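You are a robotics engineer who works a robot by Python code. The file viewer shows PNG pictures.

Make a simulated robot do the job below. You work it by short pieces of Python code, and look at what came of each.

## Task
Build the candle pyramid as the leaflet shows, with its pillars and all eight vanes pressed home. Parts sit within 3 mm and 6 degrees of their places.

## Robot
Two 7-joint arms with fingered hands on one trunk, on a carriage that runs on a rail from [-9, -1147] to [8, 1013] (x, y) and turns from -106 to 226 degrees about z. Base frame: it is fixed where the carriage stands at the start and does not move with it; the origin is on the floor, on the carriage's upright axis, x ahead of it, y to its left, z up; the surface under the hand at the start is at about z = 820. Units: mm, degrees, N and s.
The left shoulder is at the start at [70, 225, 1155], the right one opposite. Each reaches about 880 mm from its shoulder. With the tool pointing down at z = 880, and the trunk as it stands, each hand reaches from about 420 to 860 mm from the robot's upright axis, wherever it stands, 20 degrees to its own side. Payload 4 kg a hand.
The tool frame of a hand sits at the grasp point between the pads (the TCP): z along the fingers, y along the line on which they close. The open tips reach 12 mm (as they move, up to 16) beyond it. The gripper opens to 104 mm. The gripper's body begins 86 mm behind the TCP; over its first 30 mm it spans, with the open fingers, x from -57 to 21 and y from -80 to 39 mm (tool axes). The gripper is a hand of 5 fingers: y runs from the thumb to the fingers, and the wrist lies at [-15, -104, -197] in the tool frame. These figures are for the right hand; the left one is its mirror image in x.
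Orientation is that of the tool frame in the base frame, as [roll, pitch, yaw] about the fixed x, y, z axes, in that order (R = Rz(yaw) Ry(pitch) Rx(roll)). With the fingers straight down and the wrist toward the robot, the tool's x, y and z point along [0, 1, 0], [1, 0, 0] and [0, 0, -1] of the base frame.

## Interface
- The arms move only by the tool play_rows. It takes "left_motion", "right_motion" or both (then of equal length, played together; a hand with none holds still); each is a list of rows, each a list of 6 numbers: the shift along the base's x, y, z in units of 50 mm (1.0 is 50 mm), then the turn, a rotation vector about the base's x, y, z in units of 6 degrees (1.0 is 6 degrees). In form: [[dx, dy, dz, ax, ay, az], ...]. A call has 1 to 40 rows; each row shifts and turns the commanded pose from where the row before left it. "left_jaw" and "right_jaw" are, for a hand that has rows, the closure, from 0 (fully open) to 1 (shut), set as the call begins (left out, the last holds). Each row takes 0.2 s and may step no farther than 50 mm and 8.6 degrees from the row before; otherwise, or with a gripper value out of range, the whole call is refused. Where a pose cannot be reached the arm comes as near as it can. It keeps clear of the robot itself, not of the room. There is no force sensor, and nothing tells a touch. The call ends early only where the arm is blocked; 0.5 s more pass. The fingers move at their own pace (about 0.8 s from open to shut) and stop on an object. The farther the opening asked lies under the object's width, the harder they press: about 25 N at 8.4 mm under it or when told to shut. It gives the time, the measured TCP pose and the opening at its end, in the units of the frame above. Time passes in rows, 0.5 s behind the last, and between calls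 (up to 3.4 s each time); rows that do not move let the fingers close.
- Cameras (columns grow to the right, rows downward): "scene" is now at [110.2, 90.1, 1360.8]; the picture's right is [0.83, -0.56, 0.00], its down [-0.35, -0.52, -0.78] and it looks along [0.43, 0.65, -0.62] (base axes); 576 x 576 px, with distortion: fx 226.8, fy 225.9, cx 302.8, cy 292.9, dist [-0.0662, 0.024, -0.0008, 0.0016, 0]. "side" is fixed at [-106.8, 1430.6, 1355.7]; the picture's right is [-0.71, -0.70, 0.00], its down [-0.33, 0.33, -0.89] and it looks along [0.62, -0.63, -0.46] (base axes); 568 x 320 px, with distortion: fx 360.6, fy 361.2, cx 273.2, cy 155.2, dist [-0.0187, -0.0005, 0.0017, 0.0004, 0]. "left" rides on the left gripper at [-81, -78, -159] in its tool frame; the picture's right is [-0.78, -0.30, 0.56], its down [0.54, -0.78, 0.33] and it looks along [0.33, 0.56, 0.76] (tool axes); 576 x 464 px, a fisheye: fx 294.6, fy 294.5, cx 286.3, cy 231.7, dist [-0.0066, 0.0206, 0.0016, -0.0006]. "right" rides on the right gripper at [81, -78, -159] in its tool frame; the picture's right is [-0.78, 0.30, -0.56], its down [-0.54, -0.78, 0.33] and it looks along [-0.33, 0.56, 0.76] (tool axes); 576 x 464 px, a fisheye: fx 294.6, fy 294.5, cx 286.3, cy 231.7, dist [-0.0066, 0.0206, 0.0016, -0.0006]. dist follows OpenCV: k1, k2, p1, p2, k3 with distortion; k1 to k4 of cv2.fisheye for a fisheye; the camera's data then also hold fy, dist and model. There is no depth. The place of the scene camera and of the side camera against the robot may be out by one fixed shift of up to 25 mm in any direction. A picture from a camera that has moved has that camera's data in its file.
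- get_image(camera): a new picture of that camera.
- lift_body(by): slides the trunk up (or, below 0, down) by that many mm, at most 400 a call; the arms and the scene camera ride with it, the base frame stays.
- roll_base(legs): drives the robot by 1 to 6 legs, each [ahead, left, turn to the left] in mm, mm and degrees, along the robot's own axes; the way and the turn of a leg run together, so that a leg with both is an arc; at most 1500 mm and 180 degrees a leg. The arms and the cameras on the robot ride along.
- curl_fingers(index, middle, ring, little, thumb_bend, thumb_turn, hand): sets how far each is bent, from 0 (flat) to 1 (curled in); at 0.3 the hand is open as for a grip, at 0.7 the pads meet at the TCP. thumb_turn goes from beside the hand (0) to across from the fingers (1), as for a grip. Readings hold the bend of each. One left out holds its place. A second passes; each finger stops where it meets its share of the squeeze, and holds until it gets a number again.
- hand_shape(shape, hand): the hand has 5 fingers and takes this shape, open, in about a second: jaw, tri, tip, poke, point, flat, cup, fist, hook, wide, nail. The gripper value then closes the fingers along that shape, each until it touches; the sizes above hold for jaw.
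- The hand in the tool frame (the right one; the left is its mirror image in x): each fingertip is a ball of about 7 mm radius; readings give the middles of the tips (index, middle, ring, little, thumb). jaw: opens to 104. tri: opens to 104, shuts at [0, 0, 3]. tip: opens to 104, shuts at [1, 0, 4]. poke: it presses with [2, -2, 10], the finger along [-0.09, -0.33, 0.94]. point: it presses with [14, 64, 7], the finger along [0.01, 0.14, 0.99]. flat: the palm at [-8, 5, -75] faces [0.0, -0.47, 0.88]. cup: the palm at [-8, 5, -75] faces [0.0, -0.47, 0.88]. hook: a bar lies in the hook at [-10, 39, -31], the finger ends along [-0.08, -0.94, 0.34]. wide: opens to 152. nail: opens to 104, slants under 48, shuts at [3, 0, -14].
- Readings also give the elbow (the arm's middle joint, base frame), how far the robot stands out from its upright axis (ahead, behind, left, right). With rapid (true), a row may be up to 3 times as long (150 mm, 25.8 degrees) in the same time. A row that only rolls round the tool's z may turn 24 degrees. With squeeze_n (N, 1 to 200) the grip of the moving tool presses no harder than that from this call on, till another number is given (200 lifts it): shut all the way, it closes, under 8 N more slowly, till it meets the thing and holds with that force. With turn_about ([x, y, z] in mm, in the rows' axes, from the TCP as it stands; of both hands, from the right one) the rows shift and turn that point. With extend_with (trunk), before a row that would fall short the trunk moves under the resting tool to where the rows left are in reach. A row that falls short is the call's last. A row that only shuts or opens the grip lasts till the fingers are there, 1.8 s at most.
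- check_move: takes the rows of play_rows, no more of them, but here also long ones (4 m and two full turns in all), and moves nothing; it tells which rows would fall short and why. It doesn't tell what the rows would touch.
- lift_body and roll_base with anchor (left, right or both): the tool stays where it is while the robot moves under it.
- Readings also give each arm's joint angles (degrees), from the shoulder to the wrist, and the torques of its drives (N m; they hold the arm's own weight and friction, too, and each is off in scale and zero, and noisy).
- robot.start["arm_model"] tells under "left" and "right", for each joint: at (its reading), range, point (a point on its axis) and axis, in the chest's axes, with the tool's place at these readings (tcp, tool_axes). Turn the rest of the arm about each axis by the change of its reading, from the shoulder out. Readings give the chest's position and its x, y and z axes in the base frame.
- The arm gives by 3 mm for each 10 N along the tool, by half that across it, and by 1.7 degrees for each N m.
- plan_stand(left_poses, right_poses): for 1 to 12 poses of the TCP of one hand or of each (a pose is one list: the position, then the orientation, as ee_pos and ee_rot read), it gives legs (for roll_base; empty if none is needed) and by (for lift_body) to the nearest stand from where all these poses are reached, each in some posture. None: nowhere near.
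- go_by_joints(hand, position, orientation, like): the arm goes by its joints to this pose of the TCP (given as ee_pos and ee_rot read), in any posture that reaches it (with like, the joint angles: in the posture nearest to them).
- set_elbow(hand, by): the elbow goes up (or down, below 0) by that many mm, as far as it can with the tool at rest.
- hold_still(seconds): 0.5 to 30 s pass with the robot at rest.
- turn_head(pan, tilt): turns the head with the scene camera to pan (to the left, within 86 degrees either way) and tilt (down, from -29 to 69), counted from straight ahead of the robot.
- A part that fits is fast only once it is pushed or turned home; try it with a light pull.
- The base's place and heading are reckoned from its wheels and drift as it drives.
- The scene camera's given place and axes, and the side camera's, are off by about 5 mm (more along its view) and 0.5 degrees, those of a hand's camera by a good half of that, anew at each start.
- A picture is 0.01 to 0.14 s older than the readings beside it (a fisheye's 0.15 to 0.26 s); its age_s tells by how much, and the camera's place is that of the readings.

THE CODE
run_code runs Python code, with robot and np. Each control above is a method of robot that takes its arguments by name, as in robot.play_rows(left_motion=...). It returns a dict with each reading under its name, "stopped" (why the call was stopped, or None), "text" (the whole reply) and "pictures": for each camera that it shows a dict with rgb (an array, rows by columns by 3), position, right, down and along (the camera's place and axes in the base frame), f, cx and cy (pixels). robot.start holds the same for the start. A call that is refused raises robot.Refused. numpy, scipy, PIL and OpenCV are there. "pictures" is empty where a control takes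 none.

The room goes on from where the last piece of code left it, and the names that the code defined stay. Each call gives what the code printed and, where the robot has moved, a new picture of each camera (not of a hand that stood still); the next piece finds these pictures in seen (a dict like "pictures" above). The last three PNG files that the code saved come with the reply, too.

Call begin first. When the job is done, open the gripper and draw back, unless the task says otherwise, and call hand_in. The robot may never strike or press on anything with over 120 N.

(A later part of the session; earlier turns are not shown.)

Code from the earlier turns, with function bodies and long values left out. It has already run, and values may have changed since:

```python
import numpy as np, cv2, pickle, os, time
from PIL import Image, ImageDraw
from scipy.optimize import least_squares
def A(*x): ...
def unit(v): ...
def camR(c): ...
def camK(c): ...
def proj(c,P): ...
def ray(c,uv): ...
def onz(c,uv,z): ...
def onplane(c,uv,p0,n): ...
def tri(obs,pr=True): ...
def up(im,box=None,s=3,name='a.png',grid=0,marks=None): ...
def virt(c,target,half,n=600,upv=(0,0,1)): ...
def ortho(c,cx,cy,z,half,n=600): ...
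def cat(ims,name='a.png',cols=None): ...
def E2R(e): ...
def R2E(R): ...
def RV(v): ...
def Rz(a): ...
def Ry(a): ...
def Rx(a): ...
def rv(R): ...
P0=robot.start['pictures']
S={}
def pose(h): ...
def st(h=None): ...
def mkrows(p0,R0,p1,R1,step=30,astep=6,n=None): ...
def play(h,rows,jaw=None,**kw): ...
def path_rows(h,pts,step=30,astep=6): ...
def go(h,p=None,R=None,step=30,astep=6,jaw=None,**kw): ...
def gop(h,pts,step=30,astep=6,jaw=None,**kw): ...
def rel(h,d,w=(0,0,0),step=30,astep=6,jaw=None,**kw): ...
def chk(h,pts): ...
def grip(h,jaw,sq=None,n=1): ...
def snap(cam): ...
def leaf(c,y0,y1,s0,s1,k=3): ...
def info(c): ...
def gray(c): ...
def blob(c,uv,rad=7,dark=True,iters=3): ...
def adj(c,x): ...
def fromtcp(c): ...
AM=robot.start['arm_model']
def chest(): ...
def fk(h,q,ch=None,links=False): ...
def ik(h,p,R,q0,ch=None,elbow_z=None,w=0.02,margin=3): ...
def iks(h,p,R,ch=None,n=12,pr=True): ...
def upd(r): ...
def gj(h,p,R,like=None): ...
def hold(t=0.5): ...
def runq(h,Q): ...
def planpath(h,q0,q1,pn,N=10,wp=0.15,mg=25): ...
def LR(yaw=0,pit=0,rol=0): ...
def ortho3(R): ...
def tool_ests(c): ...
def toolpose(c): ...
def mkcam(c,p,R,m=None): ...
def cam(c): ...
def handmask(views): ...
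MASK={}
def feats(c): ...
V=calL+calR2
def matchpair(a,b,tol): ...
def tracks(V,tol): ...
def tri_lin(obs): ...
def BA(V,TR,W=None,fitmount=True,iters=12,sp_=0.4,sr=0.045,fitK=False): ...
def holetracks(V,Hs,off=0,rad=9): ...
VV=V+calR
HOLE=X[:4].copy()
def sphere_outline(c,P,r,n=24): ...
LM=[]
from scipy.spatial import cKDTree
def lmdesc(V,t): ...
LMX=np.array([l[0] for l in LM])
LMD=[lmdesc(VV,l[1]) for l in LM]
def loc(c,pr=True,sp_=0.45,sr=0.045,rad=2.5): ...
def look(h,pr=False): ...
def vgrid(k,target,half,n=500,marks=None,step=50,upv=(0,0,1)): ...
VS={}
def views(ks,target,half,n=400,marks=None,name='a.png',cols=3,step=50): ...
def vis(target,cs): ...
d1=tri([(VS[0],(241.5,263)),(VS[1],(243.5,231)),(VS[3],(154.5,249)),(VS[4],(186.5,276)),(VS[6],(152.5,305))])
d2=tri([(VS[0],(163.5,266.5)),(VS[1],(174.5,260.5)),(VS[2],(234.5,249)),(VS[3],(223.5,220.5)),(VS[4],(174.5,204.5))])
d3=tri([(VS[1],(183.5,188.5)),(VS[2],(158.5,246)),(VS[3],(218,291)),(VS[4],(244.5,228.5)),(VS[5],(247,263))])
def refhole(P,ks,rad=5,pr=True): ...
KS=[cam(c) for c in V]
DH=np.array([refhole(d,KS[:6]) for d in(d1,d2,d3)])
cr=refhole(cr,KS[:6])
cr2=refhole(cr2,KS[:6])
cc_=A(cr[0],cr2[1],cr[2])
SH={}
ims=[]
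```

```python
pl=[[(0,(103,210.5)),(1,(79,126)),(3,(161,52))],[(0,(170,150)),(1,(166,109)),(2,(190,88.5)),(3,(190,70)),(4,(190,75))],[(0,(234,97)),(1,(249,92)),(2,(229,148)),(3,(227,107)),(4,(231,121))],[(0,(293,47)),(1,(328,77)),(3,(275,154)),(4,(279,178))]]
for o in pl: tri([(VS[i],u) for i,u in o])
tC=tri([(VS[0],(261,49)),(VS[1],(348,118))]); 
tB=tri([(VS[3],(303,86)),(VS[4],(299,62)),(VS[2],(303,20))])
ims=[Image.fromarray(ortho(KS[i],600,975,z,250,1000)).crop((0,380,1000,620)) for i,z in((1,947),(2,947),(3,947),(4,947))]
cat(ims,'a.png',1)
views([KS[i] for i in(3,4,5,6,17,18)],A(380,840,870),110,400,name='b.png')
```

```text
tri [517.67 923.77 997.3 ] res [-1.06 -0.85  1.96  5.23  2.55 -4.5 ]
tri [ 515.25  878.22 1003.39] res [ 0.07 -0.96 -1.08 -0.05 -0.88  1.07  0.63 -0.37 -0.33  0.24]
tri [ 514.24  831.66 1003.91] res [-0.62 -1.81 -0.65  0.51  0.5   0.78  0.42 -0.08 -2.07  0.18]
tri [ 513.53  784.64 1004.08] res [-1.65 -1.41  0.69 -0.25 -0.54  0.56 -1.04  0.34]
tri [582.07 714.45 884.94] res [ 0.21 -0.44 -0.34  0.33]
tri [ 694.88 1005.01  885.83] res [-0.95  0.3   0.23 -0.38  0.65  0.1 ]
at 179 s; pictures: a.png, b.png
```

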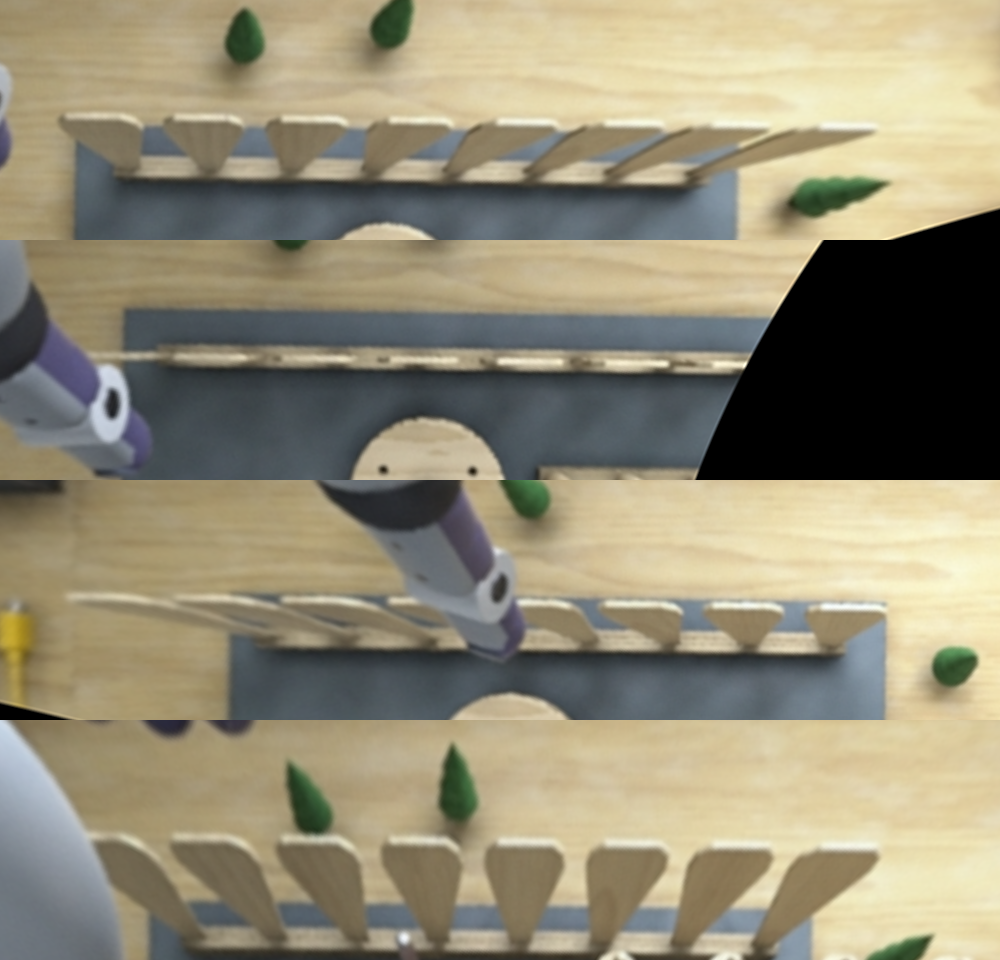

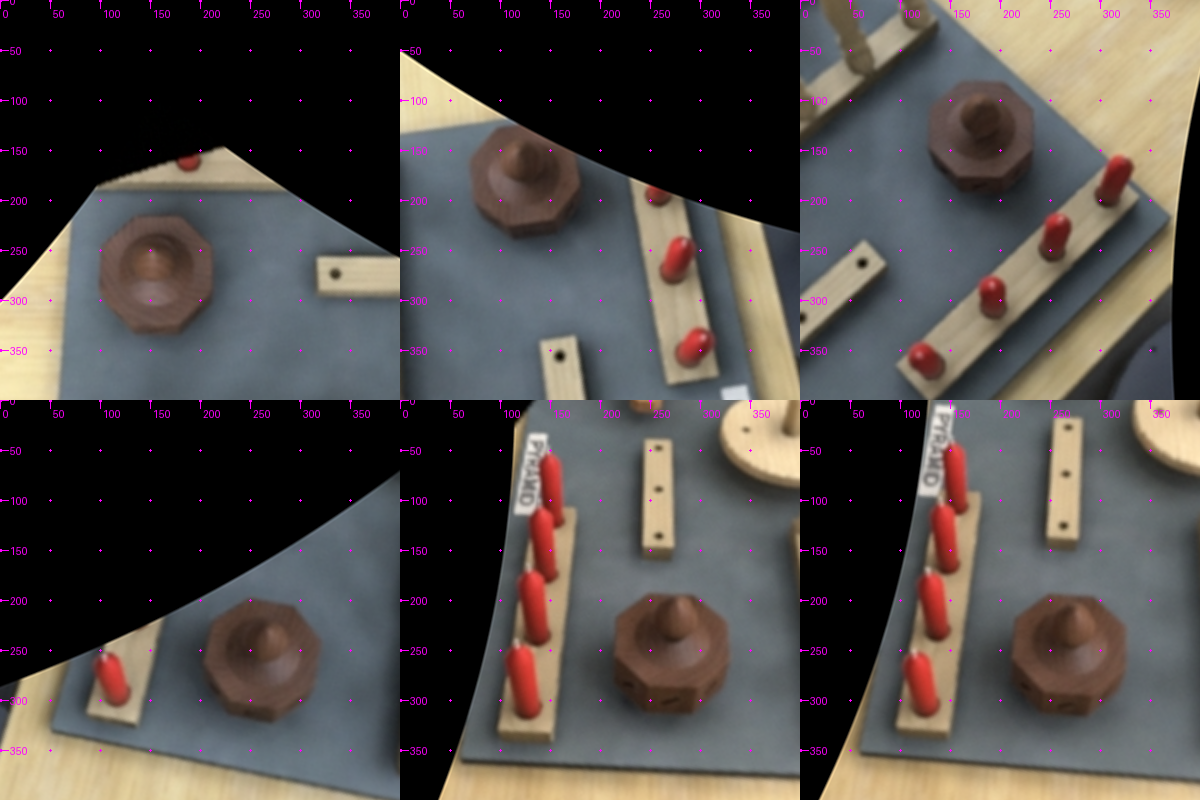

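```python
hubtop=tri([(VS[1],(125,150)),(VS[2],(180,108)),(VS[3],(272,227)),(VS[4],(279,199)),(VS[5],(277,205))])
cand4=tri([(VS[2],(323,160)),(VS[3],(104,257)),(VS[4],(117,243)),(VS[5],(115,251))])
cand1=tri([(VS[1],(303,336)),(VS[2],(118,353)),(VS[4],(148,53)),(VS[5],(152,43))])
lib5=r'''
def cap(a,b,r,r2=None,d=None):
    a=A(a);b=A(b); r2=r if r2 is None else r2; L=np.linalg.norm(b-a); n=max(2,int(L/(d or max(3,min(r,r2)*0.6)))+1); t=np.linspace(0,1,n)
    return np.c_[a+np.outer(t,b-a),r+(r2-r)*t]
def disc(c,R,z0,z1):
    r=(z1-z0)/2; out=[]; d=max(r,6)
    for rr in np.arange(R-r,-1,-d):
        n=max(1,int(2*np.pi*rr/d)); t=np.arange(n)*2*np.pi/n
        out.append(np.c_[c[0]+rr*np.cos(t),c[1]+rr*np.sin(t),np.full(n,z0+r),np.full(n,r)])
    return np.vstack(out)
def vane_s(root,d,w):
    out=[]
    for s in np.arange(0,112,6):
        hw=8+12*min(1,s/90)
        for t in np.linspace(-hw+2,hw-2,6): out.append(np.r_[root+d*s+w*t,2.5])
    return np.array(out)
def hand_s(h,gap=104,shape='tri'):
    g=gap/2+7; out={}
    fx={'tri':[9,-9],'jaw':[6,-11,-28,-43],'tip':[0],'nail':[0]}[shape]
    F=[]
    for i,x in enumerate(fx):
        dz=[0,0,-3,-16][i]; kx=[6,-12,-29,-46][i]
        F+=[cap((x,g,3+dz),(x,g+6,-18+dz),7.5,9),cap((x,g+6,-18+dz),((x+kx)/2,g*0.6+26,-45+dz*.7),9,10),cap(((x+kx)/2,g*0.6+26,-45+dz*.7),(kx,22,-76),10,13)]
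    for i in range(len(fx),4):
        kx=[6,-10,-26,-42][i]; F+=[cap((kx,22,-76),(kx,28,-40),12,10),cap((kx,28,-40),(kx,5,-32),10),cap((kx,5,-32),(kx,-7,-55),9)]
    out['fing']=np.vstack(F)
    out['thumb']=np.vstack([cap((0,-g,2),(0,-g-6,-18),8,10),cap((0,-g-6,-18),(0,-g*0.5-28,-48),10,15),cap((0,-g*0.5-28,-48),(0,-35,-90),19,21)])
    out['palm']=np.vstack([cap((x,15,-82),(x*0.6-6,-30,-118),17,24) for x in(6,-18,-42)])
    W=A(-15,-104,-197); ax=A(0,.6,.8)
    out['wrist']=np.vstack([cap(W,W+ax*62,52,42)])
    cp=A(81,-78,-159); cz=unit(A(-.33,.56,.76))
    out['cam']=np.vstack([cap(cp-cz*12,cp-cz*35,25),cap(cp-cz*25,W+ax*60,14)])
    if h=='left':
        for v in out.values(): v[:,0]*=-1
    return out
def robot_s(h,p,R,q=None,gap=104,shape='tri',extra=None):
    o={k:np.c_[v[:,:3]@R.T+p,v[:,3]] for k,v in hand_s(h,gap,shape).items()}
    if extra is not None: o['held']=np.c_[extra[:,:3]@R.T+p,extra[:,3]]
    if q is not None:
        P,T,pts,_=fk(h,q,None,True)
        o['fore']=cap(pts[3],pts[5],52,45); o['elbow']=np.r_[pts[3],72][None]; o['upper']=cap(pts[1],pts[3],58)
    return o
def planes(s):
    P=s[:,:3]; r=s[:,3]; out={}
    dx=np.maximum(np.maximum(278-P[:,0],0),0); dz=np.maximum(P[:,2]-820.3,0)
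    out['table']=np.hypot(dx,dz)-r
    dd=np.sqrt(np.maximum(np.maximum(315-P[:,0],P[:,0]-645),0)**2+np.maximum(np.maximum(735-P[:,1],P[:,1]-1222),0)**2+np.maximum(P[:,2]-827,0)**2)
    out['tray']=dd-r
    L=P-A(654,0,828); n=L@unit(A(-263,0,140)); u=L@unit(A(140,0,263))
    out['leaflet']=np.sqrt(np.maximum(n,0)**2+np.maximum(u-305,0)**2+np.maximum(np.maximum(135-P[:,1],P[:,1]-570),0)**2)-r
    out['sill']=np.hypot(np.maximum(765-P[:,0],0),np.maximum(P[:,2]-985,0))-r
    out['wall']=815-P[:,0]-r
    return out
from scipy.spatial.distance import cdist
def clear(o,env=None,skip=()):
    env=ENV if env is None else env; res=[]
    for k,s in o.items():
        for n,e in env.items():
            if n in skip or (k,n) in skip: continue
            res.append(((cdist(s[:,:3],e[:,:3])-s[:,3][:,None]-e[:,3][None]).min(),k,n))
        if env is ENV:
            for n,d in planes(s).items():
                if n not in skip and (k,n) not in skip: res.append((d.min(),k,n))
    res.sort(); return res
def fmt(res,n=3): return '; '.join('%s-%s %.0f'%(k,e,d) for d,k,e in res[:n])
def sim(h,pts,gap=104,shape='tri',extra=None,skip=(),q0=None,start=None,other=True,step=25,pr=True):
    """follow a path with my own IK; print the least clearances of each leg"""
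    q=A(S[h+'_joint angles']) if q0 is None else A(q0); p,R=start or pose(h); rg=np.array(AM[h]['range'])
    oh='left' if h=='right' else 'right'; O=robot_s(oh,*pose(oh),S[oh+'_joint angles'],S[oh+'_finger_gap'],S[oh+'_shape'] if S[oh+'_shape'] in('tri','tip','nail') else 'jaw') if other is True else other
    worst=1e9
    for p1,R1 in pts:
        p1=p if p1 is None else A(p1); R1=R if R1 is None else R1; w=rv(R1@R.T)
        n=max(1,int(max(np.linalg.norm(p1-p)/step,np.linalg.norm(w)/8))+1); best={}; emax=0; mg=1e9
        for t in np.linspace(0,1,n+1)[1:]:
            pp=p+(p1-p)*t; RR=RV(w*t)@R; q,e,a,L=ik(h,pp,RR,q); emax=max(emax,e+3*a); mg=min(mg,np.minimum(q-rg[:,0],rg[:,1]-q).min())
            o=robot_s(h,pp,RR,q,gap,shape,extra); res=clear(o,None,skip)
            if O: res+=[(d,k,'other.'+e) for d,k,e in clear(o,O)]
            for d,k,e in res:
                if d<best.get((k,e),1e9): best[(k,e)]=d
        res=sorted((d,k,e) for (k,e),d in best.items()); worst=min(worst,res[0][0])
        if pr: print(np.round(p1),'q',np.round(q),'mg %.0f'%mg,'err %.1f'%emax if emax>0.5 else '','elb',np.round(L[3]),'|',fmt(res))
        p,R=p1,R1
    return q,worst
def HS(h,yaw,pit=0,roll=0):
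    """handshake pose: index up; tool z horizontal at heading yaw, pitched down by pit; rolled about z by roll"""
    x=A(0,0,-1) if h=='left' else A(0,0,1); z=A(1,0,0); B=np.c_[x,np.cross(z,x),z]
    return Rz(yaw)@Ry(pit)@Rx(roll)@B
'''
open('lib5.py','w').write(lib5); exec(lib5)
PC=A(479.15,541.5,840.2)
ENV={}
ENV['plate']=disc(PC,102,820,840)
a0=np.degrees(np.arctan2(HOLE[0,1]-PC[1],HOLE[0,0]-PC[0])); print('hole angle',a0)
ENV['cups']=np.array([[PC[0]+85*np.cos(np.radians(a0+45+90*i)),PC[1]+85*np.sin(np.radians(a0+45+90*i)),849,13] for i in range(4)])
ENV['shaft']=np.vstack([cap((511.6,1010.2,830),(511.6,1010.2,1025),3),cap((511.6,1010.2,860),(511.6,1010.2,885),8),disc((511.6,1010.2),48,847,858)])
PIL=[A(515.6,925,1003.5),A(515,878.2,1003.5),A(514.3,831.5,1003.5),A(513.6,784.7,1003.5)]
for i,p in enumerate(PIL): ENV['pil%d'%i]=np.vstack([cap((p[0],p[1],835),(p[0],p[1],985),10.5),cap((p[0],p[1],990),(p[0],p[1],1001),3)])
for i in range(8): ENV['vane%d'%i]=vane_s(A(603-0.75*i,1174.5-52.3*i,836),A(0,0,1),A(0,1,0))
ENV['cross']=np.vstack([cap((325,1133,850),(491,1130.6,850),12),cap((406.8,1049,850),(409.3,1215,850),12)])
ENV['hub']=np.vstack([disc(hubtop,33,835,875),cap(hubtop-A(0,0,25),hubtop-A(0,0,8),10)])
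for i in range(4):
    p=cand1+(cand4-cand1)*i/3; ENV['cand%d'%i]=cap((p[0],p[1],835),(p[0],p[1],p[2]-4),7)
TREES=[A(582,714.5,885),A(694.9,1005,885.5),A(681,1097,885.5)]
for i,p in enumerate(TREES): ENV['tree%d'%i]=cap((p[0],p[1],838),p-A(0,0,2),13,2)
ENV['box']=np.vstack([cap((x,1370,z),(x,1800,z),40) for x in(690,740) for z in(860,920,980)])
ENV['jig']=disc((478,-42),130,820,990)
for yaw in(-20,-45,-60,-75):
    print(yaw); iks('left',A(511.6,1010.2,985),HS('left',yaw)); print('  plate'); iks('left',A(479,541.5,1000),HS('left',yaw-20))
```

```text
tri [418.58 818.26 900.5 ] res [-5.95  2.64 -2.92 -3.63 -4.51 -0.48 -2.96 -1.5  -2.73  2.74]
tri [343.34 787.55 901.24] res [-0.2  -0.35  1.35 -0.71 -0.55 -0.16 -1.    0.9 ]
tri [345.58 926.98 900.37] res [-1.63  1.04  1.51  0.09 -0.39 -0.53 -0.41 -0.3 ]
hole angle 13.183540634325894
-20
[  1.  54. -49. 111. 116.  67.  23.] margin 33 elbow [  89. 1191. 1102.] wrist [291. 980. 970.]
[-21.  21.  -6. 111. 101.  30.   7.] margin 33 elbow [ -21. 1045. 1009.] wrist [291. 980. 970.]
[ 37.  61. -96. 111. 127.  86.  35.] margin 29 elbow [ 183. 1210. 1165.] wrist [291. 980. 970.]
[-20.  -3.  12. 111. 102.   4. -11.] margin 20 elbow [-21. 907. 986.] wrist [291. 980. 970.]
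[-19.  -7.  15. 111. -23.  -1. 112.] margin 16 elbow [-16. 888. 986.] wrist [291. 980. 970.]
[-19.  -7.  15. 111.  -1.  -1.  90.] margin 16 elbow [-16. 886. 986.] wrist [291. 980. 970.]
[-19.  -7.  16. 111.  19.  -1.  69.] margin 16 elbow [-15. 885. 986.] wrist [291. 980. 970.]
[ -19.   -7.   16.  111. -147.    1. -125.] margin 16 elbow [-15. 884. 986.] wrist [291. 980. 970.]
[-18.  -8.  16. 111.  50.  -1.  38.] margin 15 elbow [-14. 882. 986.] wrist [291. 980. 970.]
[ -18.   -8.   16.  111. -128.    1. -144.] margin 15 elbow [-14. 882. 986.] wrist [291. 980. 970.]
[-20.  -4.  13. 111. -78.  -4. 169.] margin 3 elbow [-21. 906. 986.] wrist [291. 980. 970.]
  plate
[ 34.   0. -94.  88. 123.  89.   5.] margin 23 elbow [ 261.  906. 1028.] wrist [261. 588. 985.]
[ 16.  -1. -75.  88. 106.  72.  -3.] margin 22 elbow [173. 896. 987.] wrist [261. 588. 985.]
[ -5. -12. -51.  88.  83.  48.  -5.] margin 11 elbow [ 60. 838. 983.] wrist [261. 588. 985.]
[  72.  -19. -138.   88.   -1. -112. -136.] margin 3 elbow [ 371.  800. 1199.] wrist [261. 588. 985.]
-45
[-22.  32.   1. 104.  22.   9.  98.] margin 40 elbow [ -14. 1103. 1037.] wrist [ 298. 1076.  970.]
[  45.   70. -105.  104.  105.   62.   56.] margin 40 elbow [ 166. 1236. 1214.] wrist [ 298. 1076.  970.]
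[-22.  35.  -2. 104.  40.  11.  82.] margin 40 elbow [ -10. 1117. 1046.] wrist [ 298. 1076.  970.]
[  2.  66. -51. 104.  95.  45.  53.] margin 40 elbow [  92. 1228. 1162.] wrist [ 298. 1076.  970.]
[-21.  42.  -8. 104.  64.  17.  63.] margin 40 elbow [   1. 1147. 1067.] wrist [ 298. 1076.  970.]
[ -20.   46.  -12.  104. -108.  -21. -122.] margin 40 elbow [  11. 1164. 1081.] wrist [ 298. 1076.  970.]
[-19.  15.  14. 104. 113. -18.  -5.] margin 38 elbow [ -15. 1016.  997.] wrist [ 298. 1076.  970.]
[-21.  22.   9. 104. 135. -11. -21.] margin 29 elbow [ -19. 1053. 1012.] wrist [ 298. 1076.  970.]
[-16.   4.  23. 104.  97. -29.   3.] margin 27 elbow [  1. 957. 982.] wrist [ 298. 1076.  970.]
[-21.  25.   6. 104. 150. -10. -35.] margin 14 elbow [ -18. 1068. 1018.] wrist [ 298. 1076.  970.]
[  72.   63. -140.  104.  -67.  -75. -119.] margin 7 elbow [ 225. 1221. 1246.] wrist [ 298. 1076.  970.]
[ -22.   32.    1.  104. -159.   -9.  -81.] margin 5 elbow [ -14. 1102. 1036.] wrist [ 298. 1076.  970.]
  plate
[ 40.  14. -96.  97. 124.  62.  11.] margin 37 elbow [ 287.  989. 1055.] wrist [301. 676. 985.]
[ 17.  11. -69.  97. 112.  41.  -3.] margin 34 elbow [178. 972. 992.] wrist [301. 676. 985.]
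[ -4.  -3. -43.  97. 106.  15. -22.] margin 20 elbow [ 64. 892. 973.] wrist [301. 676. 985.]
[-10. -10. -35.  97. 117.   6. -41.] margin 13 elbow [ 34. 853. 982.] wrist [301. 676. 985.]
[-12. -14. -31.  97. -21.  -3.  93.] margin 9 elbow [ 21. 833. 988.] wrist [301. 676. 985.]
[-13. -14. -31.  97.  -3.  -3.  74.] margin 9 elbow [ 19. 829. 990.] wrist [301. 676. 985.]
[  75.   -5. -139.   97.  -27.  -91. -137.] margin 8 elbow [ 397.  883. 1211.] wrist [301. 676. 985.]
[-14. -16. -29.  97.  31.  -3.  39.] margin 7 elbow [ 15. 821. 993.] wrist [301. 676. 985.]
[ -14.  -16.  -29.   97. -144.    3. -146.] margin 7 elbow [ 14. 819. 994.] wrist [301. 676. 985.]
[ -13.  -15.  -30.   97. -160.    3. -130.] margin 4 elbow [ 17. 824. 992.] wrist [301. 676. 985.]
[  5.   5. -55.  97. -72. -27. 168.] margin 4 elbow [115. 937. 975.] wrist [301. 676. 985.]
-60
[  7.  69. -53.  96.  67.  39.  82.] margin 48 elbow [ 102. 1234. 1177.] wrist [ 323. 1129.  970.]
[-12.  57. -22.  96.  40.  27.  98.] margin 48 elbow [  52. 1205. 1123.] wrist [ 323. 1129.  970.]
[   6.   68.  -51.   96. -114.  -38.  -98.] margin 48 elbow [ 100. 1234. 1175.] wrist [ 323. 1129.  970.]
[-15.  24.  13.  96. 123. -33.  -7.] margin 41 elbow [  11. 1066. 1010.] wrist [ 323. 1129.  970.]
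[  50.   71. -107.   96.   84.   54.   77.] margin 40 elbow [ 166. 1240. 1227.] wrist [ 323. 1129.  970.]
[-10.  11.  26.  96. 103. -47.   2.] margin 34 elbow [ 32. 994. 982.] wrist [ 323. 1129.  970.]
[ -10.   60.  -27.   96. -132.  -29.  -87.] margin 32 elbow [  62. 1214. 1136.] wrist [ 323. 1129.  970.]
[  64.   69. -126.   96.  -91.  -59. -104.] margin 21 elbow [ 192. 1235. 1243.] wrist [ 323. 1129.  970.]
[-17.  39.   0.  96. 160. -23. -34.] margin 4 elbow [  14. 1137. 1055.] wrist [ 323. 1129.  970.]
  plate
[ 41.  20. -93.  96. 117.  41.  19.] margin 43 elbow [ 289. 1023. 1067.] wrist [342. 718. 985.]
[ 14.  13. -57.  96. 119.  14. -11.] margin 36 elbow [163. 984. 989.] wrist [342. 718. 985.]
[  6.   7. -47.  96. -31.  -7. 130.] margin 30 elbow [122. 951. 976.] wrist [342. 718. 985.]
[  2.   3. -41.  96.  22.  -6.  71.] margin 26 elbow [100. 927. 973.] wrist [342. 718. 985.]
[  0.   1. -38.  96.  40.  -8.  51.] margin 24 elbow [ 90. 915. 972.] wrist [342. 718. 985.]
[  -2.   -2.  -35.   96. -127.   10. -145.] margin 21 elbow [ 79. 901. 973.] wrist [342. 718. 985.]
[ -4.  -5. -32.  96.  60. -13.  24.] margin 18 elbow [ 68. 883. 974.] wrist [342. 718. 985.]
[  73.    7. -133.   96.  -46.  -70. -137.] margin 14 elbow [ 394.  950. 1199.] wrist [342. 718. 985.]
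[  5.   7. -46.  96. 154.   6. -56.] margin 10 elbow [119. 948. 976.] wrist [342. 718. 985.]
[   2.    3.  -41.   96. -156.    6. -111.] margin 8 elbow [ 99. 926. 973.] wrist [342. 718. 985.]
-75
[ 26.  70. -71.  86.  44.  46. 108.] margin 58 elbow [ 138. 1236. 1193.] wrist [ 360. 1174.  970.]
[ -8.  28.  13.  86. 123. -52.  -6.] margin 41 elbow [  54. 1088. 1015.] wrist [ 360. 1174.  970.]
[ -3.  59. -27.  86.   9.  38. 131.] margin 41 elbow [  83. 1209. 1127.] wrist [ 360. 1174.  970.]
[  55.   70. -110.   86.   60.   54.  100.] margin 37 elbow [ 181. 1235. 1229.] wrist [ 360. 1174.  970.]
[  57.   69. -113.   86. -118.  -55.  -81.] margin 34 elbow [ 185. 1235. 1232.] wrist [ 360. 1174.  970.]
[   3.   63.  -37.   86. -159.  -39.  -57.] margin 5 elbow [  97. 1221. 1148.] wrist [ 360. 1174.  970.]
[ -9.  47.  -8.  86. 160. -39. -29.] margin 4 elbow [  59. 1171. 1080.] wrist [ 360. 1174.  970.]
  plate
[ 30.  21. -71.  92.  79.   8.  46.] margin 44 elbow [ 241. 1025. 1034.] wrist [392. 747. 985.]
[ 23.  18. -62.  92.  20.   2.  99.] margin 41 elbow [ 213. 1012. 1014.] wrist [392. 747. 985.]
[  33.   22.  -75.   92.  -95.  -12. -137.] margin 35 elbow [ 255. 1031. 1045.] wrist [392. 747. 985.]
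[  25.   19.  -64.   92. -129.   -3. -111.] margin 35 elbow [ 220. 1015. 1019.] wrist [392. 747. 985.]
[ 13.  10. -46.  92.  93. -13.  14.] margin 33 elbow [163. 971. 987.] wrist [392. 747. 985.]
[  68.   16. -122.   92.  -70.  -46. -127.] margin 25 elbow [ 376. 1003. 1177.] wrist [392. 747. 985.]
[  1.  -6. -25.  92.  77. -34.   9.] margin 17 elbow [101. 880. 976.] wrist [392. 747. 985.]
[   6.    2.  -34.   92.  -96.   24. -167.] margin 5 elbow [126. 925. 976.] wrist [392. 747. 985.]
[  23.   18.  -62.   92. -160.   -2.  -81.] margin 4 elbow [ 213. 1011. 1014.] wrist [392. 747. 985.]
[ 22.  17. -60.  92. 161.  -2. -43.] margin 3 elbow [ 208. 1008. 1011.] wrist [392. 747. 985.]
at 179 s; pictures: none, as the robot has not moved
```

```python
hubtop=A(417,812,893); ENV['hub']=np.vstack([disc(hubtop,33,835,875),cap(hubtop-A(0,0,25),hubtop-A(0,0,8),10)])
SHF=A(511.55,1010.1,1027.7)
upd(robot.hand_shape(shape='tri',hand='left')); grip('left',0.6,sq=200)
Rg=LR(-15)
sim('left',[(SHF+A(0,0,40),Rg),(SHF+A(0,0,-14),Rg)],gap=41)
go('left',SHF+A(0,0,40),Rg)
k=look('left',True); p0=k['p']; print(p0,R2E(k['R']),S['left_ee_pos'])
for d in[(1,0,0),(1,0,0),(-1,0,0),(-1,0,0),(0,1,0),(0,1,0),(0,-1,0),(0,-1,0),(0,0,-1),(0,0,-1),(0,0,1),(0,0,1),(.4,0,0),(0,.4,0)]:
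    rel('left',A(d)); k=look('left'); print(d,k['p']-p0,A(S['left_ee_pos'])-p0,rv(k['R']@Rg.T),S['chest position'][2])
```

```text
[ 512. 1010. 1068.] q [ 26.  63. -21. 120.  58. -73.  22.] mg 19  elb [ 159. 1224. 1176.] | thumb-shaft 38; fing-shaft 39; fing-pil0 86
[ 512. 1010. 1014.] q [ 19.  62. -23. 117.  52. -66.  22.] mg 25  elb [ 146. 1219. 1160.] | thumb-shaft 17; fing-shaft 18; palm-shaft 53
loc 44 left 55 med 0.37 [ 0.15  0.41  0.03  0.01  0.02 -0.01]
[ 513.48 1010.1  1064.53] [-179.98   -0.13   75.08] [512.9, 1009.8, 1064.0]
(1, 0, 0) [0.28 0.28 0.14] [1.22 1.1  0.27] [ 0.1  -0.09  0.17] 1304.4
(1, 0, 0) [ 1.39 -0.04  0.75] [1.22 0.5  1.67] [ 0.08 -0.08  0.15] 1304.4
(-1, 0, 0) [ 1.87 -0.02  0.37] [ 0.22  0.3  -0.13] [ 0.1  -0.13  0.14] 1304.3
(-1, 0, 0) [ 0.99 -0.01  0.74] [0.82 0.6  1.77] [ 0.09 -0.11  0.15] 1304.3
(0, 1, 0) [0.05 0.24 0.7 ] [-0.38  1.3   1.67] [ 0.07 -0.1   0.15] 1304.4
(0, 1, 0) [0.22 1.25 0.54] [-0.18  2.6   0.97] [ 0.06 -0.08  0.15] 1304.4
(0, -1, 0) [0.05 1.15 0.58] [-0.88  1.8   0.97] [ 0.1  -0.09  0.16] 1304.3
(0, -1, 0) [ 0.21 -0.02  0.51] [ 0.02 -0.5   0.77] [ 0.11 -0.07  0.16] 1304.3
(0, 0, -1) [ 0.05 -0.36 -0.03] [-0.48  0.2  -0.13] [ 0.05 -0.13  0.15] 1304.3
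(0, 0, -1) [ 0.17  0.2  -0.86] [ 0.42  0.7  -1.23] [ 0.12 -0.14  0.18] 1304.3
(0, 0, 1) [ 0.12 -0.07 -0.8 ] [-0.48  0.2  -0.43] [ 0.1  -0.09  0.13] 1304.3
(0, 0, 1) [0.17 0.08 0.13] [ 0.22  0.2  -0.03] [ 0.1  -0.06  0.16] 1304.3
(0.4, 0, 0) [-0.    0.05  0.6 ] [0.22 0.2  0.07] [ 0.1  -0.1   0.15] 1304.3
(0, 0.4, 0) [0.34 0.41 0.72] [1.42 1.6  1.37] [ 0.05 -0.09  0.14] 1304.3
at 192 s; pictures: scene, left, side
```

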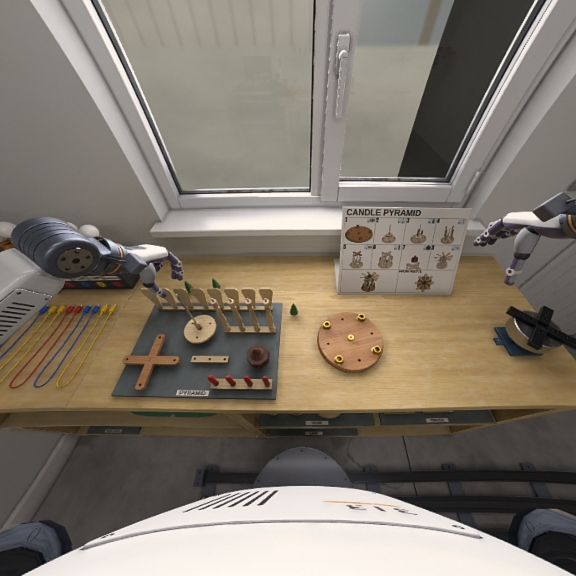

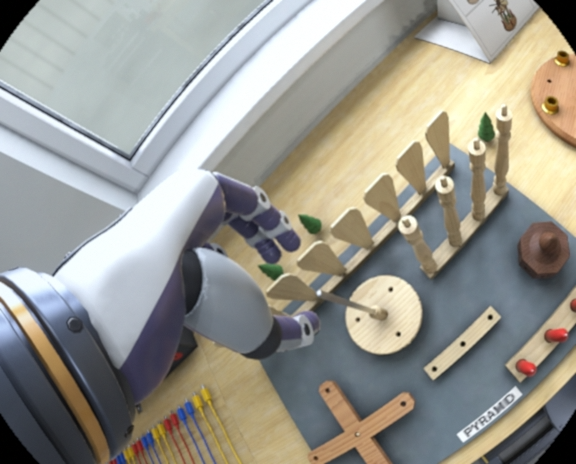

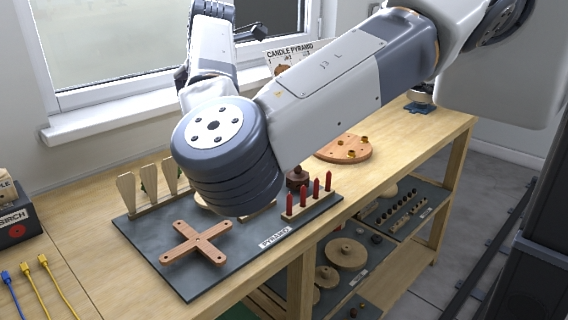

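```python
hold(1); k=look('left',True); p0=k['p']
for d in[(1,0,0),(-1,0,0),(0,1,0),(0,-1,0),(0,0,-1),(0,0,1),(.5,0,0),(-.5,0,0),(0,3,0),(0,-3,0)]:
    rel('left',A(d)); o=[]
    for t in(0.5,0.5,1):
        hold(t); k=look('left'); o.append(k['p']-p0)
    print(d,*o)
```

```text
loc 59 left 53 med 0.39 [-0.14 -0.66 -0.2  -0.01  0.01 -0.  ]
(1, 0, 0) [-0.07  0.04  0.08] [-0.03 -0.03  0.2 ] [-0.12  0.03  0.13]
(-1, 0, 0) [-0.1  -0.01  0.2 ] [-0.12 -0.08  0.13] [-0.08  0.02  0.03]
(0, 1, 0) [-0.11  0.83  0.17] [-0.11  0.82  0.18] [-0.11  0.7   0.17]
(0, -1, 0) [-0.15 -0.22  0.26] [-0.18 -0.27  0.36] [-0.14 -0.19  0.39]
(0, 0, -1) [-0.11 -0.13 -1.17] [-0.11 -0.34 -1.04] [-0.08 -0.1  -1.12]
(0, 0, 1) [-0.07 -0.05 -0.13] [-0.07  0.03 -0.02] [-0.1  -0.03 -0.03]
(0.5, 0, 0) [-0.05 -0.04 -0.09] [-0.1  -0.08 -0.04] [-0.04 -0.1  -0.13]
(-0.5, 0, 0) [-0.08 -0.12  0.02] [-0.1  -0.05 -0.08] [-0.06 -0.05 -0.05]
(0, 3, 0) [-0.95  2.75  0.09] [-0.99  2.86  0.15] [-0.96  2.8   0.07]
(0, -3, 0) [-0.94 -0.09 -0.12] [-0.93 -0.16  0.1 ] [-0.93 -0.07 -0.06]
at 217 s; pictures: scene, side
```

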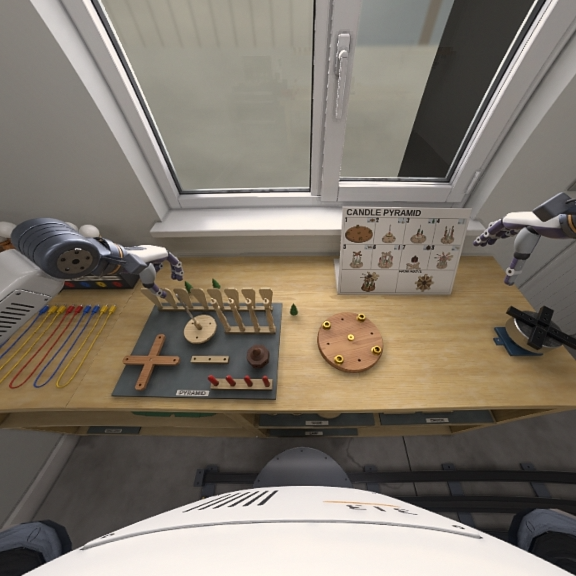

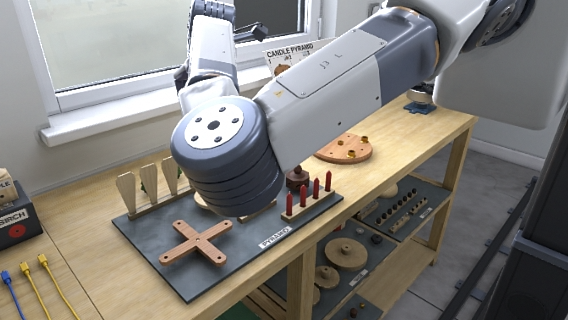

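```python
K={}
def see(h,t=0.5,pr=False):
    if t: hold(t)
    K[h]=look(h,pr); return K[h]
def fine(h,p,R,tol=0.5,atol=0.3,n=5,pr=True,step=20):
    for i in range(n+1):
        k=see(h); e=A(p)-k['p']; w=rv(R@k['R'].T)
        if (np.linalg.norm(e)<tol and np.linalg.norm(w)<atol) or i==n: break
        rel(h,e,w if np.linalg.norm(w)>0.15 else (0,0,0),step=step)
    if pr: print('fine',h,i,'at',k['p'],'err',e,w)
    return k
def tips(h,k=None):
    k=k or K[h]; return A(S[h+'_fingertips'])@k['R'].T+k['p']
pg=SHF+A(0,0,-13)-Rg@A(0,1.5,0)
fine('left',pg+A(0,0,25),Rg)
k=fine('left',pg,Rg)
print(tips('left'))
up(k,(230,200,430,370),4,'a.png',marks=proj(k,[SHF,SHF-A(0,0,100)]))
```

```text
fine left 2 at [ 510.22 1010.45 1039.32] err [-0.11  0.04  0.38] [-0.09  0.11 -0.16]
fine left 3 at [ 510.23 1010.46 1014.54] err [-0.12  0.03  0.16] [-0.05  0.1  -0.14]
[[ 534.33  994.45 1010.26]
 [ 539.95 1012.1  1010.19]
 [ 508.84 1035.99 1071.06]
 [ 511.08 1047.18 1076.07]
 [ 482.42 1017.94 1011.89]]
at 224 s; pictures: scene, left, side, a.png
```

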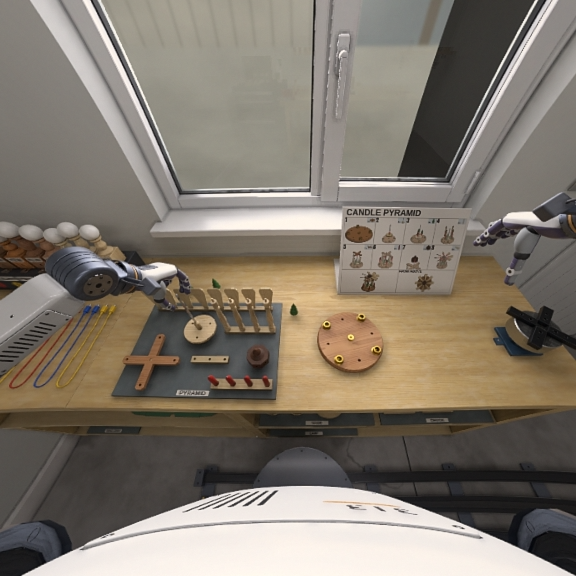

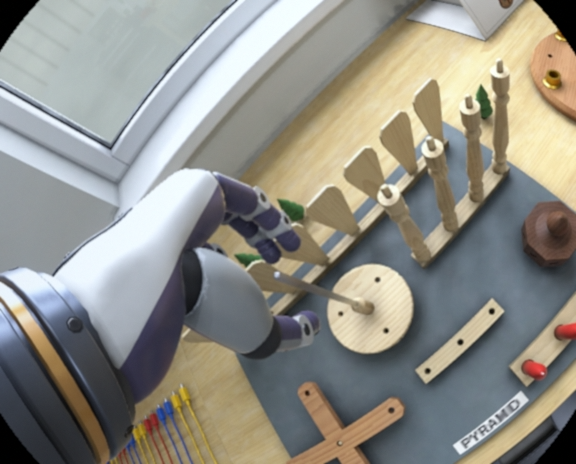

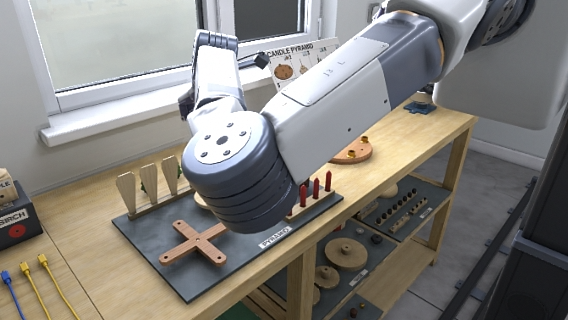

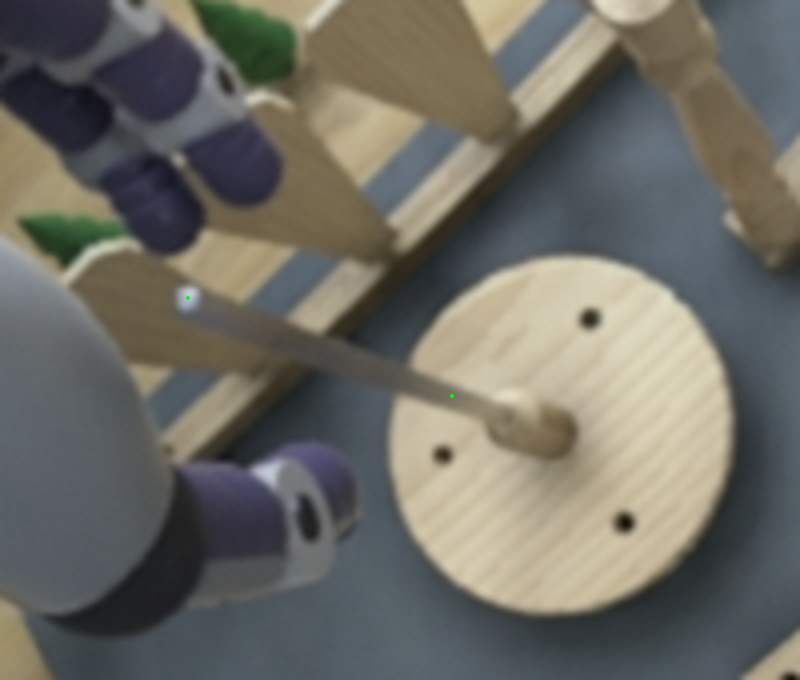

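```python
grip('left',0.85,sq=7); grip('left',1.0,sq=7); hold(1)
k=see('left'); print(S['left_finger_gap'],S['left_fingertips'],S['left_bend'],k['p'])
up(k,(230,200,430,370),4,'a.png',marks=proj(k,np.vstack([SHF,DH])))
```

```text
0.2 [[-8.4, 1.3, 3.0], [9.2, 0.8, 1.8], [26.3, -4.8, -66.2], [37.9, -5.3, -69.7], [-1.4, -0.2, 1.1]] [0.71, 0.72, 1.0, 1.0, 0.72, 1.0] [ 509.98 1010.74 1014.3 ]
at 228 s; pictures: scene, left, side, a.png
```

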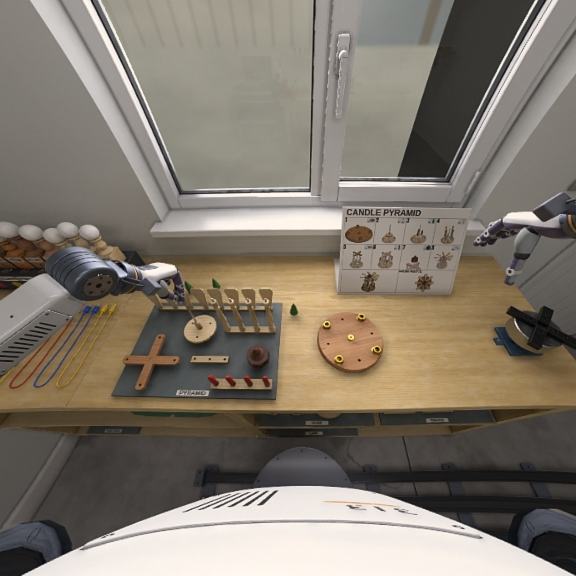

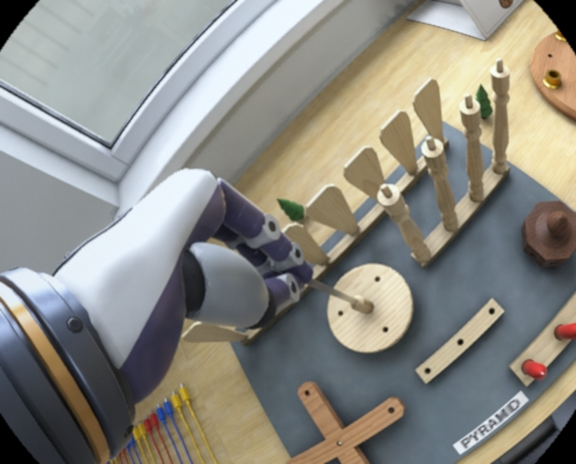

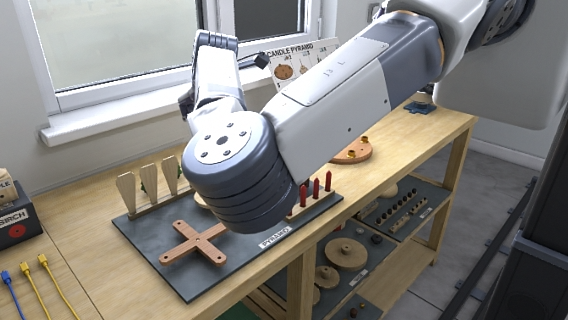

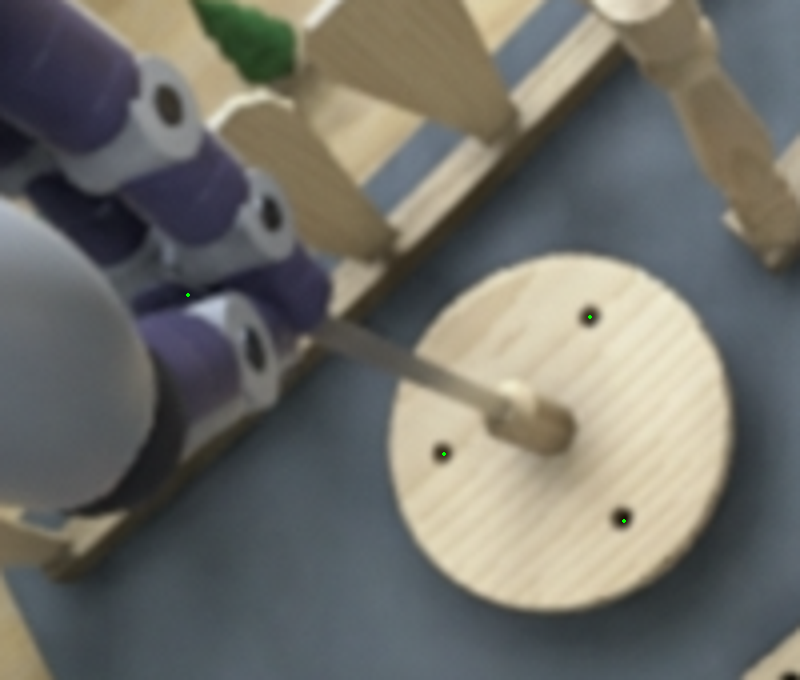

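```python
grip('left',0.85,sq=5); grip('left',0.6); k=see('left')
up(k,(230,200,430,370),4,'a.png',marks=proj(k,np.vstack([SHF,DH])))
rel('left',A(0,0,70),step=15)
G=A(511.55,1010.1,990)
for yaw in(-20,-35,-50):
  for pit in(0,15):
    print(yaw,pit)
    Rh=HS('left',yaw,pit)
    q,e,a,_=ik('left',G+A(0,0,120),Rh,[1,54,-49,111,116,67,23])
    sim('left',[(G+A(0,0,60),Rh),(G,Rh),(G+A(0,0,90),Rh),(A(430,800,1100),HS('left',-55,pit)),(A(479,541,1080),HS('left',-60,pit)),(A(479,541,1000),HS('left',-60,pit))],gap=41,q0=q,start=(G+A(0,0,120),Rh),skip=[('fing','shaft'),('thumb','shaft')])
```

```text
-20 0
[ 512. 1010. 1050.] q [  1.  61. -45. 123. 125.  69.  15.] mg 15  elb [  90. 1213. 1126.] | palm-shaft 63; thumb-pil0 66; fing-pil0 88
[ 512. 1010.  990.] q [ -0.  55. -48. 113. 117.  67.  22.] mg 24  elb [  87. 1194. 1099.] | thumb-pil0 41; wrist-cand0 49; fore-cand0 57
[ 512. 1010. 1080.] q [  2.  63. -43. 128. 129.  71.  12.] mg 16  elb [  93. 1220. 1140.] | thumb-pil0 47; palm-shaft 63; wrist-cand0 67
[ 430.  800. 1100.] q [  5.  56. -56. 139. 122.  50.   0.] mg 5  elb [ 103. 1195. 1102.] | palm-shaft 63; fing-pil0 66; fing-pil1 79
[ 479.  541. 1080.] q [ 21.   9. -70. 109. 126.  54. -21.] mg 7  elb [202. 959. 991.] | fing-pil3 73; fing-pil2 83; palm-pil3 88
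[ 479.  541. 1000.] q [ 17.  10. -71.  97. 113.  48.  -5.] mg 32  elb [181. 961. 983.] | fore-cand3 74; fore-cand2 85; palm-cups 88
-20 15
[ 512. 1010. 1050.] q [  4.  65. -43. 130. 146.  71.  -3.] mg 8  elb [ 100. 1226. 1151.] | thumb-pil0 66; palm-shaft 70; fing-pil0 96
[ 512. 1010.  990.] q [  2.  60. -46. 121. 137.  68.   2.] mg 16  elb [  93. 1210. 1123.] | thumb-pil0 41; palm-shaft 59; fing-vane3 77
[ 512. 1010. 1080.] q [  6.  68. -41. 134. 151.  73.  -6.] mg 10  elb [ 103. 1232. 1165.] | thumb-pil0 47; palm-shaft 60; fing-vane3 89
[ 430.  800. 1100.] q [  80.   53. -133.  141.  138.   79.   15.] mg 3 err 28.4 elb [ 283. 1187. 1255.] | fing-pil0 73; palm-shaft 77; thumb-pil0 79
[ 479.  541. 1080.] q [  64.   10. -103.  114.  161.   86.   -5.] mg 3 err 20.5 elb [ 376.  964. 1152.] | fing-pil3 82; fing-pil2 92; palm-pil3 102
[ 479.  541. 1000.] q [  58.    9. -109.  105.  152.   81.    2.] mg 5  elb [ 357.  960. 1118.] | fing-cups 107; elbow-shaft 112; palm-cups 113
-35 0
[ 512. 1010. 1050.] q [  0.  71. -45. 120. 118.  54.  31.] mg 18  elb [  88. 1239. 1180.] | palm-shaft 63; thumb-pil0 70; fing-pil0 93
[ 512. 1010.  990.] q [ -0.  64. -48. 110. 108.  53.  37.] mg 27  elb [  85. 1221. 1140.] | thumb-pil0 46; palm-shaft 63; fing-vane3 70
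[ 512. 1010. 1080.] q [  1.  75. -43. 125. 123.  55.  28.] mg 19  elb [  89. 1247. 1201.] | thumb-pil0 51; palm-shaft 63; fing-vane3 83
[ 430.  800. 1100.] q [  5.  56. -56. 139. 122.  50.  -0.] mg 5  elb [ 102. 1195. 1101.] | palm-shaft 56; fing-pil0 63; fing-pil1 77
[ 479.  541. 1080.] q [ 21.   9. -69. 109. 126.  54. -21.] mg 7  elb [200. 958. 990.] | fing-pil3 73; fing-pil2 83; palm-pil3 88
[ 479.  541. 1000.] q [ 17.  10. -71.  97. 113.  48.  -5.] mg 32  elb [180. 961. 983.] | fore-cand3 74; fore-cand2 86; palm-cups 88
-35 15
[ 512. 1010. 1050.] q [  3.  77. -44. 127. 141.  52.   9.] mg 12  elb [  93. 1251. 1216.] | thumb-pil0 69; palm-shaft 70; fing-pil0 102
[ 512. 1010.  990.] q [  1.  70. -47. 119. 131.  49.  13.] mg 19  elb [  90. 1236. 1173.] | thumb-pil0 46; palm-shaft 59; fing-vane3 72
[ 512. 1010. 1080.] q [  5.  81. -43. 131. 146.  52.   7.] mg 13  elb [  94. 1256. 1238.] | thumb-pil0 51; palm-shaft 60; fing-vane3 84
[ 430.  800. 1100.] q [  80.   54. -133.  141.  137.   79.   15.] mg 3 err 30.0 elb [ 281. 1188. 1252.] | palm-shaft 70; fing-pil0 72; fing-pil1 80
[ 479.  541. 1080.] q [  64.   10. -103.  114.  161.   86.   -5.] mg 3 err 22.1 elb [ 376.  964. 1152.] | fing-pil3 82; fing-pil2 92; palm-pil3 102
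[ 479.  541. 1000.] q [  58.    9. -109.  105.  152.   81.    2.] mg 5  elb [ 357.  960. 1118.] | fing-cups 107; elbow-shaft 112; palm-cups 113
-50 0
[ 512. 1010. 1050.] q [  1.  77. -45. 114.  99.  41.  54.] mg 25  elb [  89. 1250. 1213.] | palm-shaft 63; thumb-pil0 75; fing-pil0 97
[ 512. 1010.  990.] q [  1.  69. -48. 104.  88.  41.  60.] mg 33  elb [  90. 1234. 1167.] | thumb-pil0 52; palm-shaft 63; fing-vane3 66
[ 512. 1010. 1080.] q [  1.  81. -43. 118. 104.  40.  52.] mg 26  elb [  89. 1256. 1238.] | thumb-pil0 57; palm-shaft 63; fing-vane3 79
[ 430.  800. 1100.] q [  4.  56. -56. 139. 122.  50.  -0.] mg 5  elb [ 101. 1194. 1100.] | palm-shaft 47; fing-pil0 59; fing-pil1 74
[ 479.  541. 1080.] q [ 20.   9. -69. 109. 126.  53. -21.] mg 7  elb [199. 958. 989.] | fing-pil3 73; fing-pil2 83; palm-pil3 88
[ 479.  541. 1000.] q [ 17.   9. -71.  97. 113.  48.  -5.] mg 32  elb [178. 960. 982.] | fore-cand3 75; fore-cand2 86; palm-cups 88
-50 15
[ 512. 1010. 1050.] q [  4.  84. -45. 121. 124.  33.  29.] mg 18  elb [  91. 1259. 1255.] | palm-shaft 70; thumb-pil0 74; fing-pil0 100
[ 512. 1010.  990.] q [  2.  75. -47. 113. 112.  32.  33.] mg 26  elb [  91. 1248. 1205.] | thumb-pil0 52; palm-shaft 59; fing-vane3 67
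[ 512. 1010. 1080.] q [  5.  88. -43. 124. 129.  33.  27.] mg 20  elb [  90. 1262. 1281.] | thumb-pil0 57; palm-shaft 60; fing-vane3 80
[ 430.  800. 1100.] q [  79.   54. -132.  140.  136.   78.   15.] mg 4 err 32.1 elb [ 279. 1189. 1249.] | palm-shaft 62; fing-pil0 70; fing-pil1 79
[ 479.  541. 1080.] q [  64.   10. -103.  114.  161.   86.   -5.] mg 3 err 24.3 elb [ 376.  964. 1153.] | fing-pil3 82; fing-pil2 92; palm-pil3 102
[ 479.  541. 1000.] q [  58.    9. -109.  105.  152.   81.    2.] mg 5  elb [ 357.  960. 1119.] | fing-cups 107; elbow-shaft 112; palm-cups 113
at 232 s; pictures: scene, left, side, a.png
```

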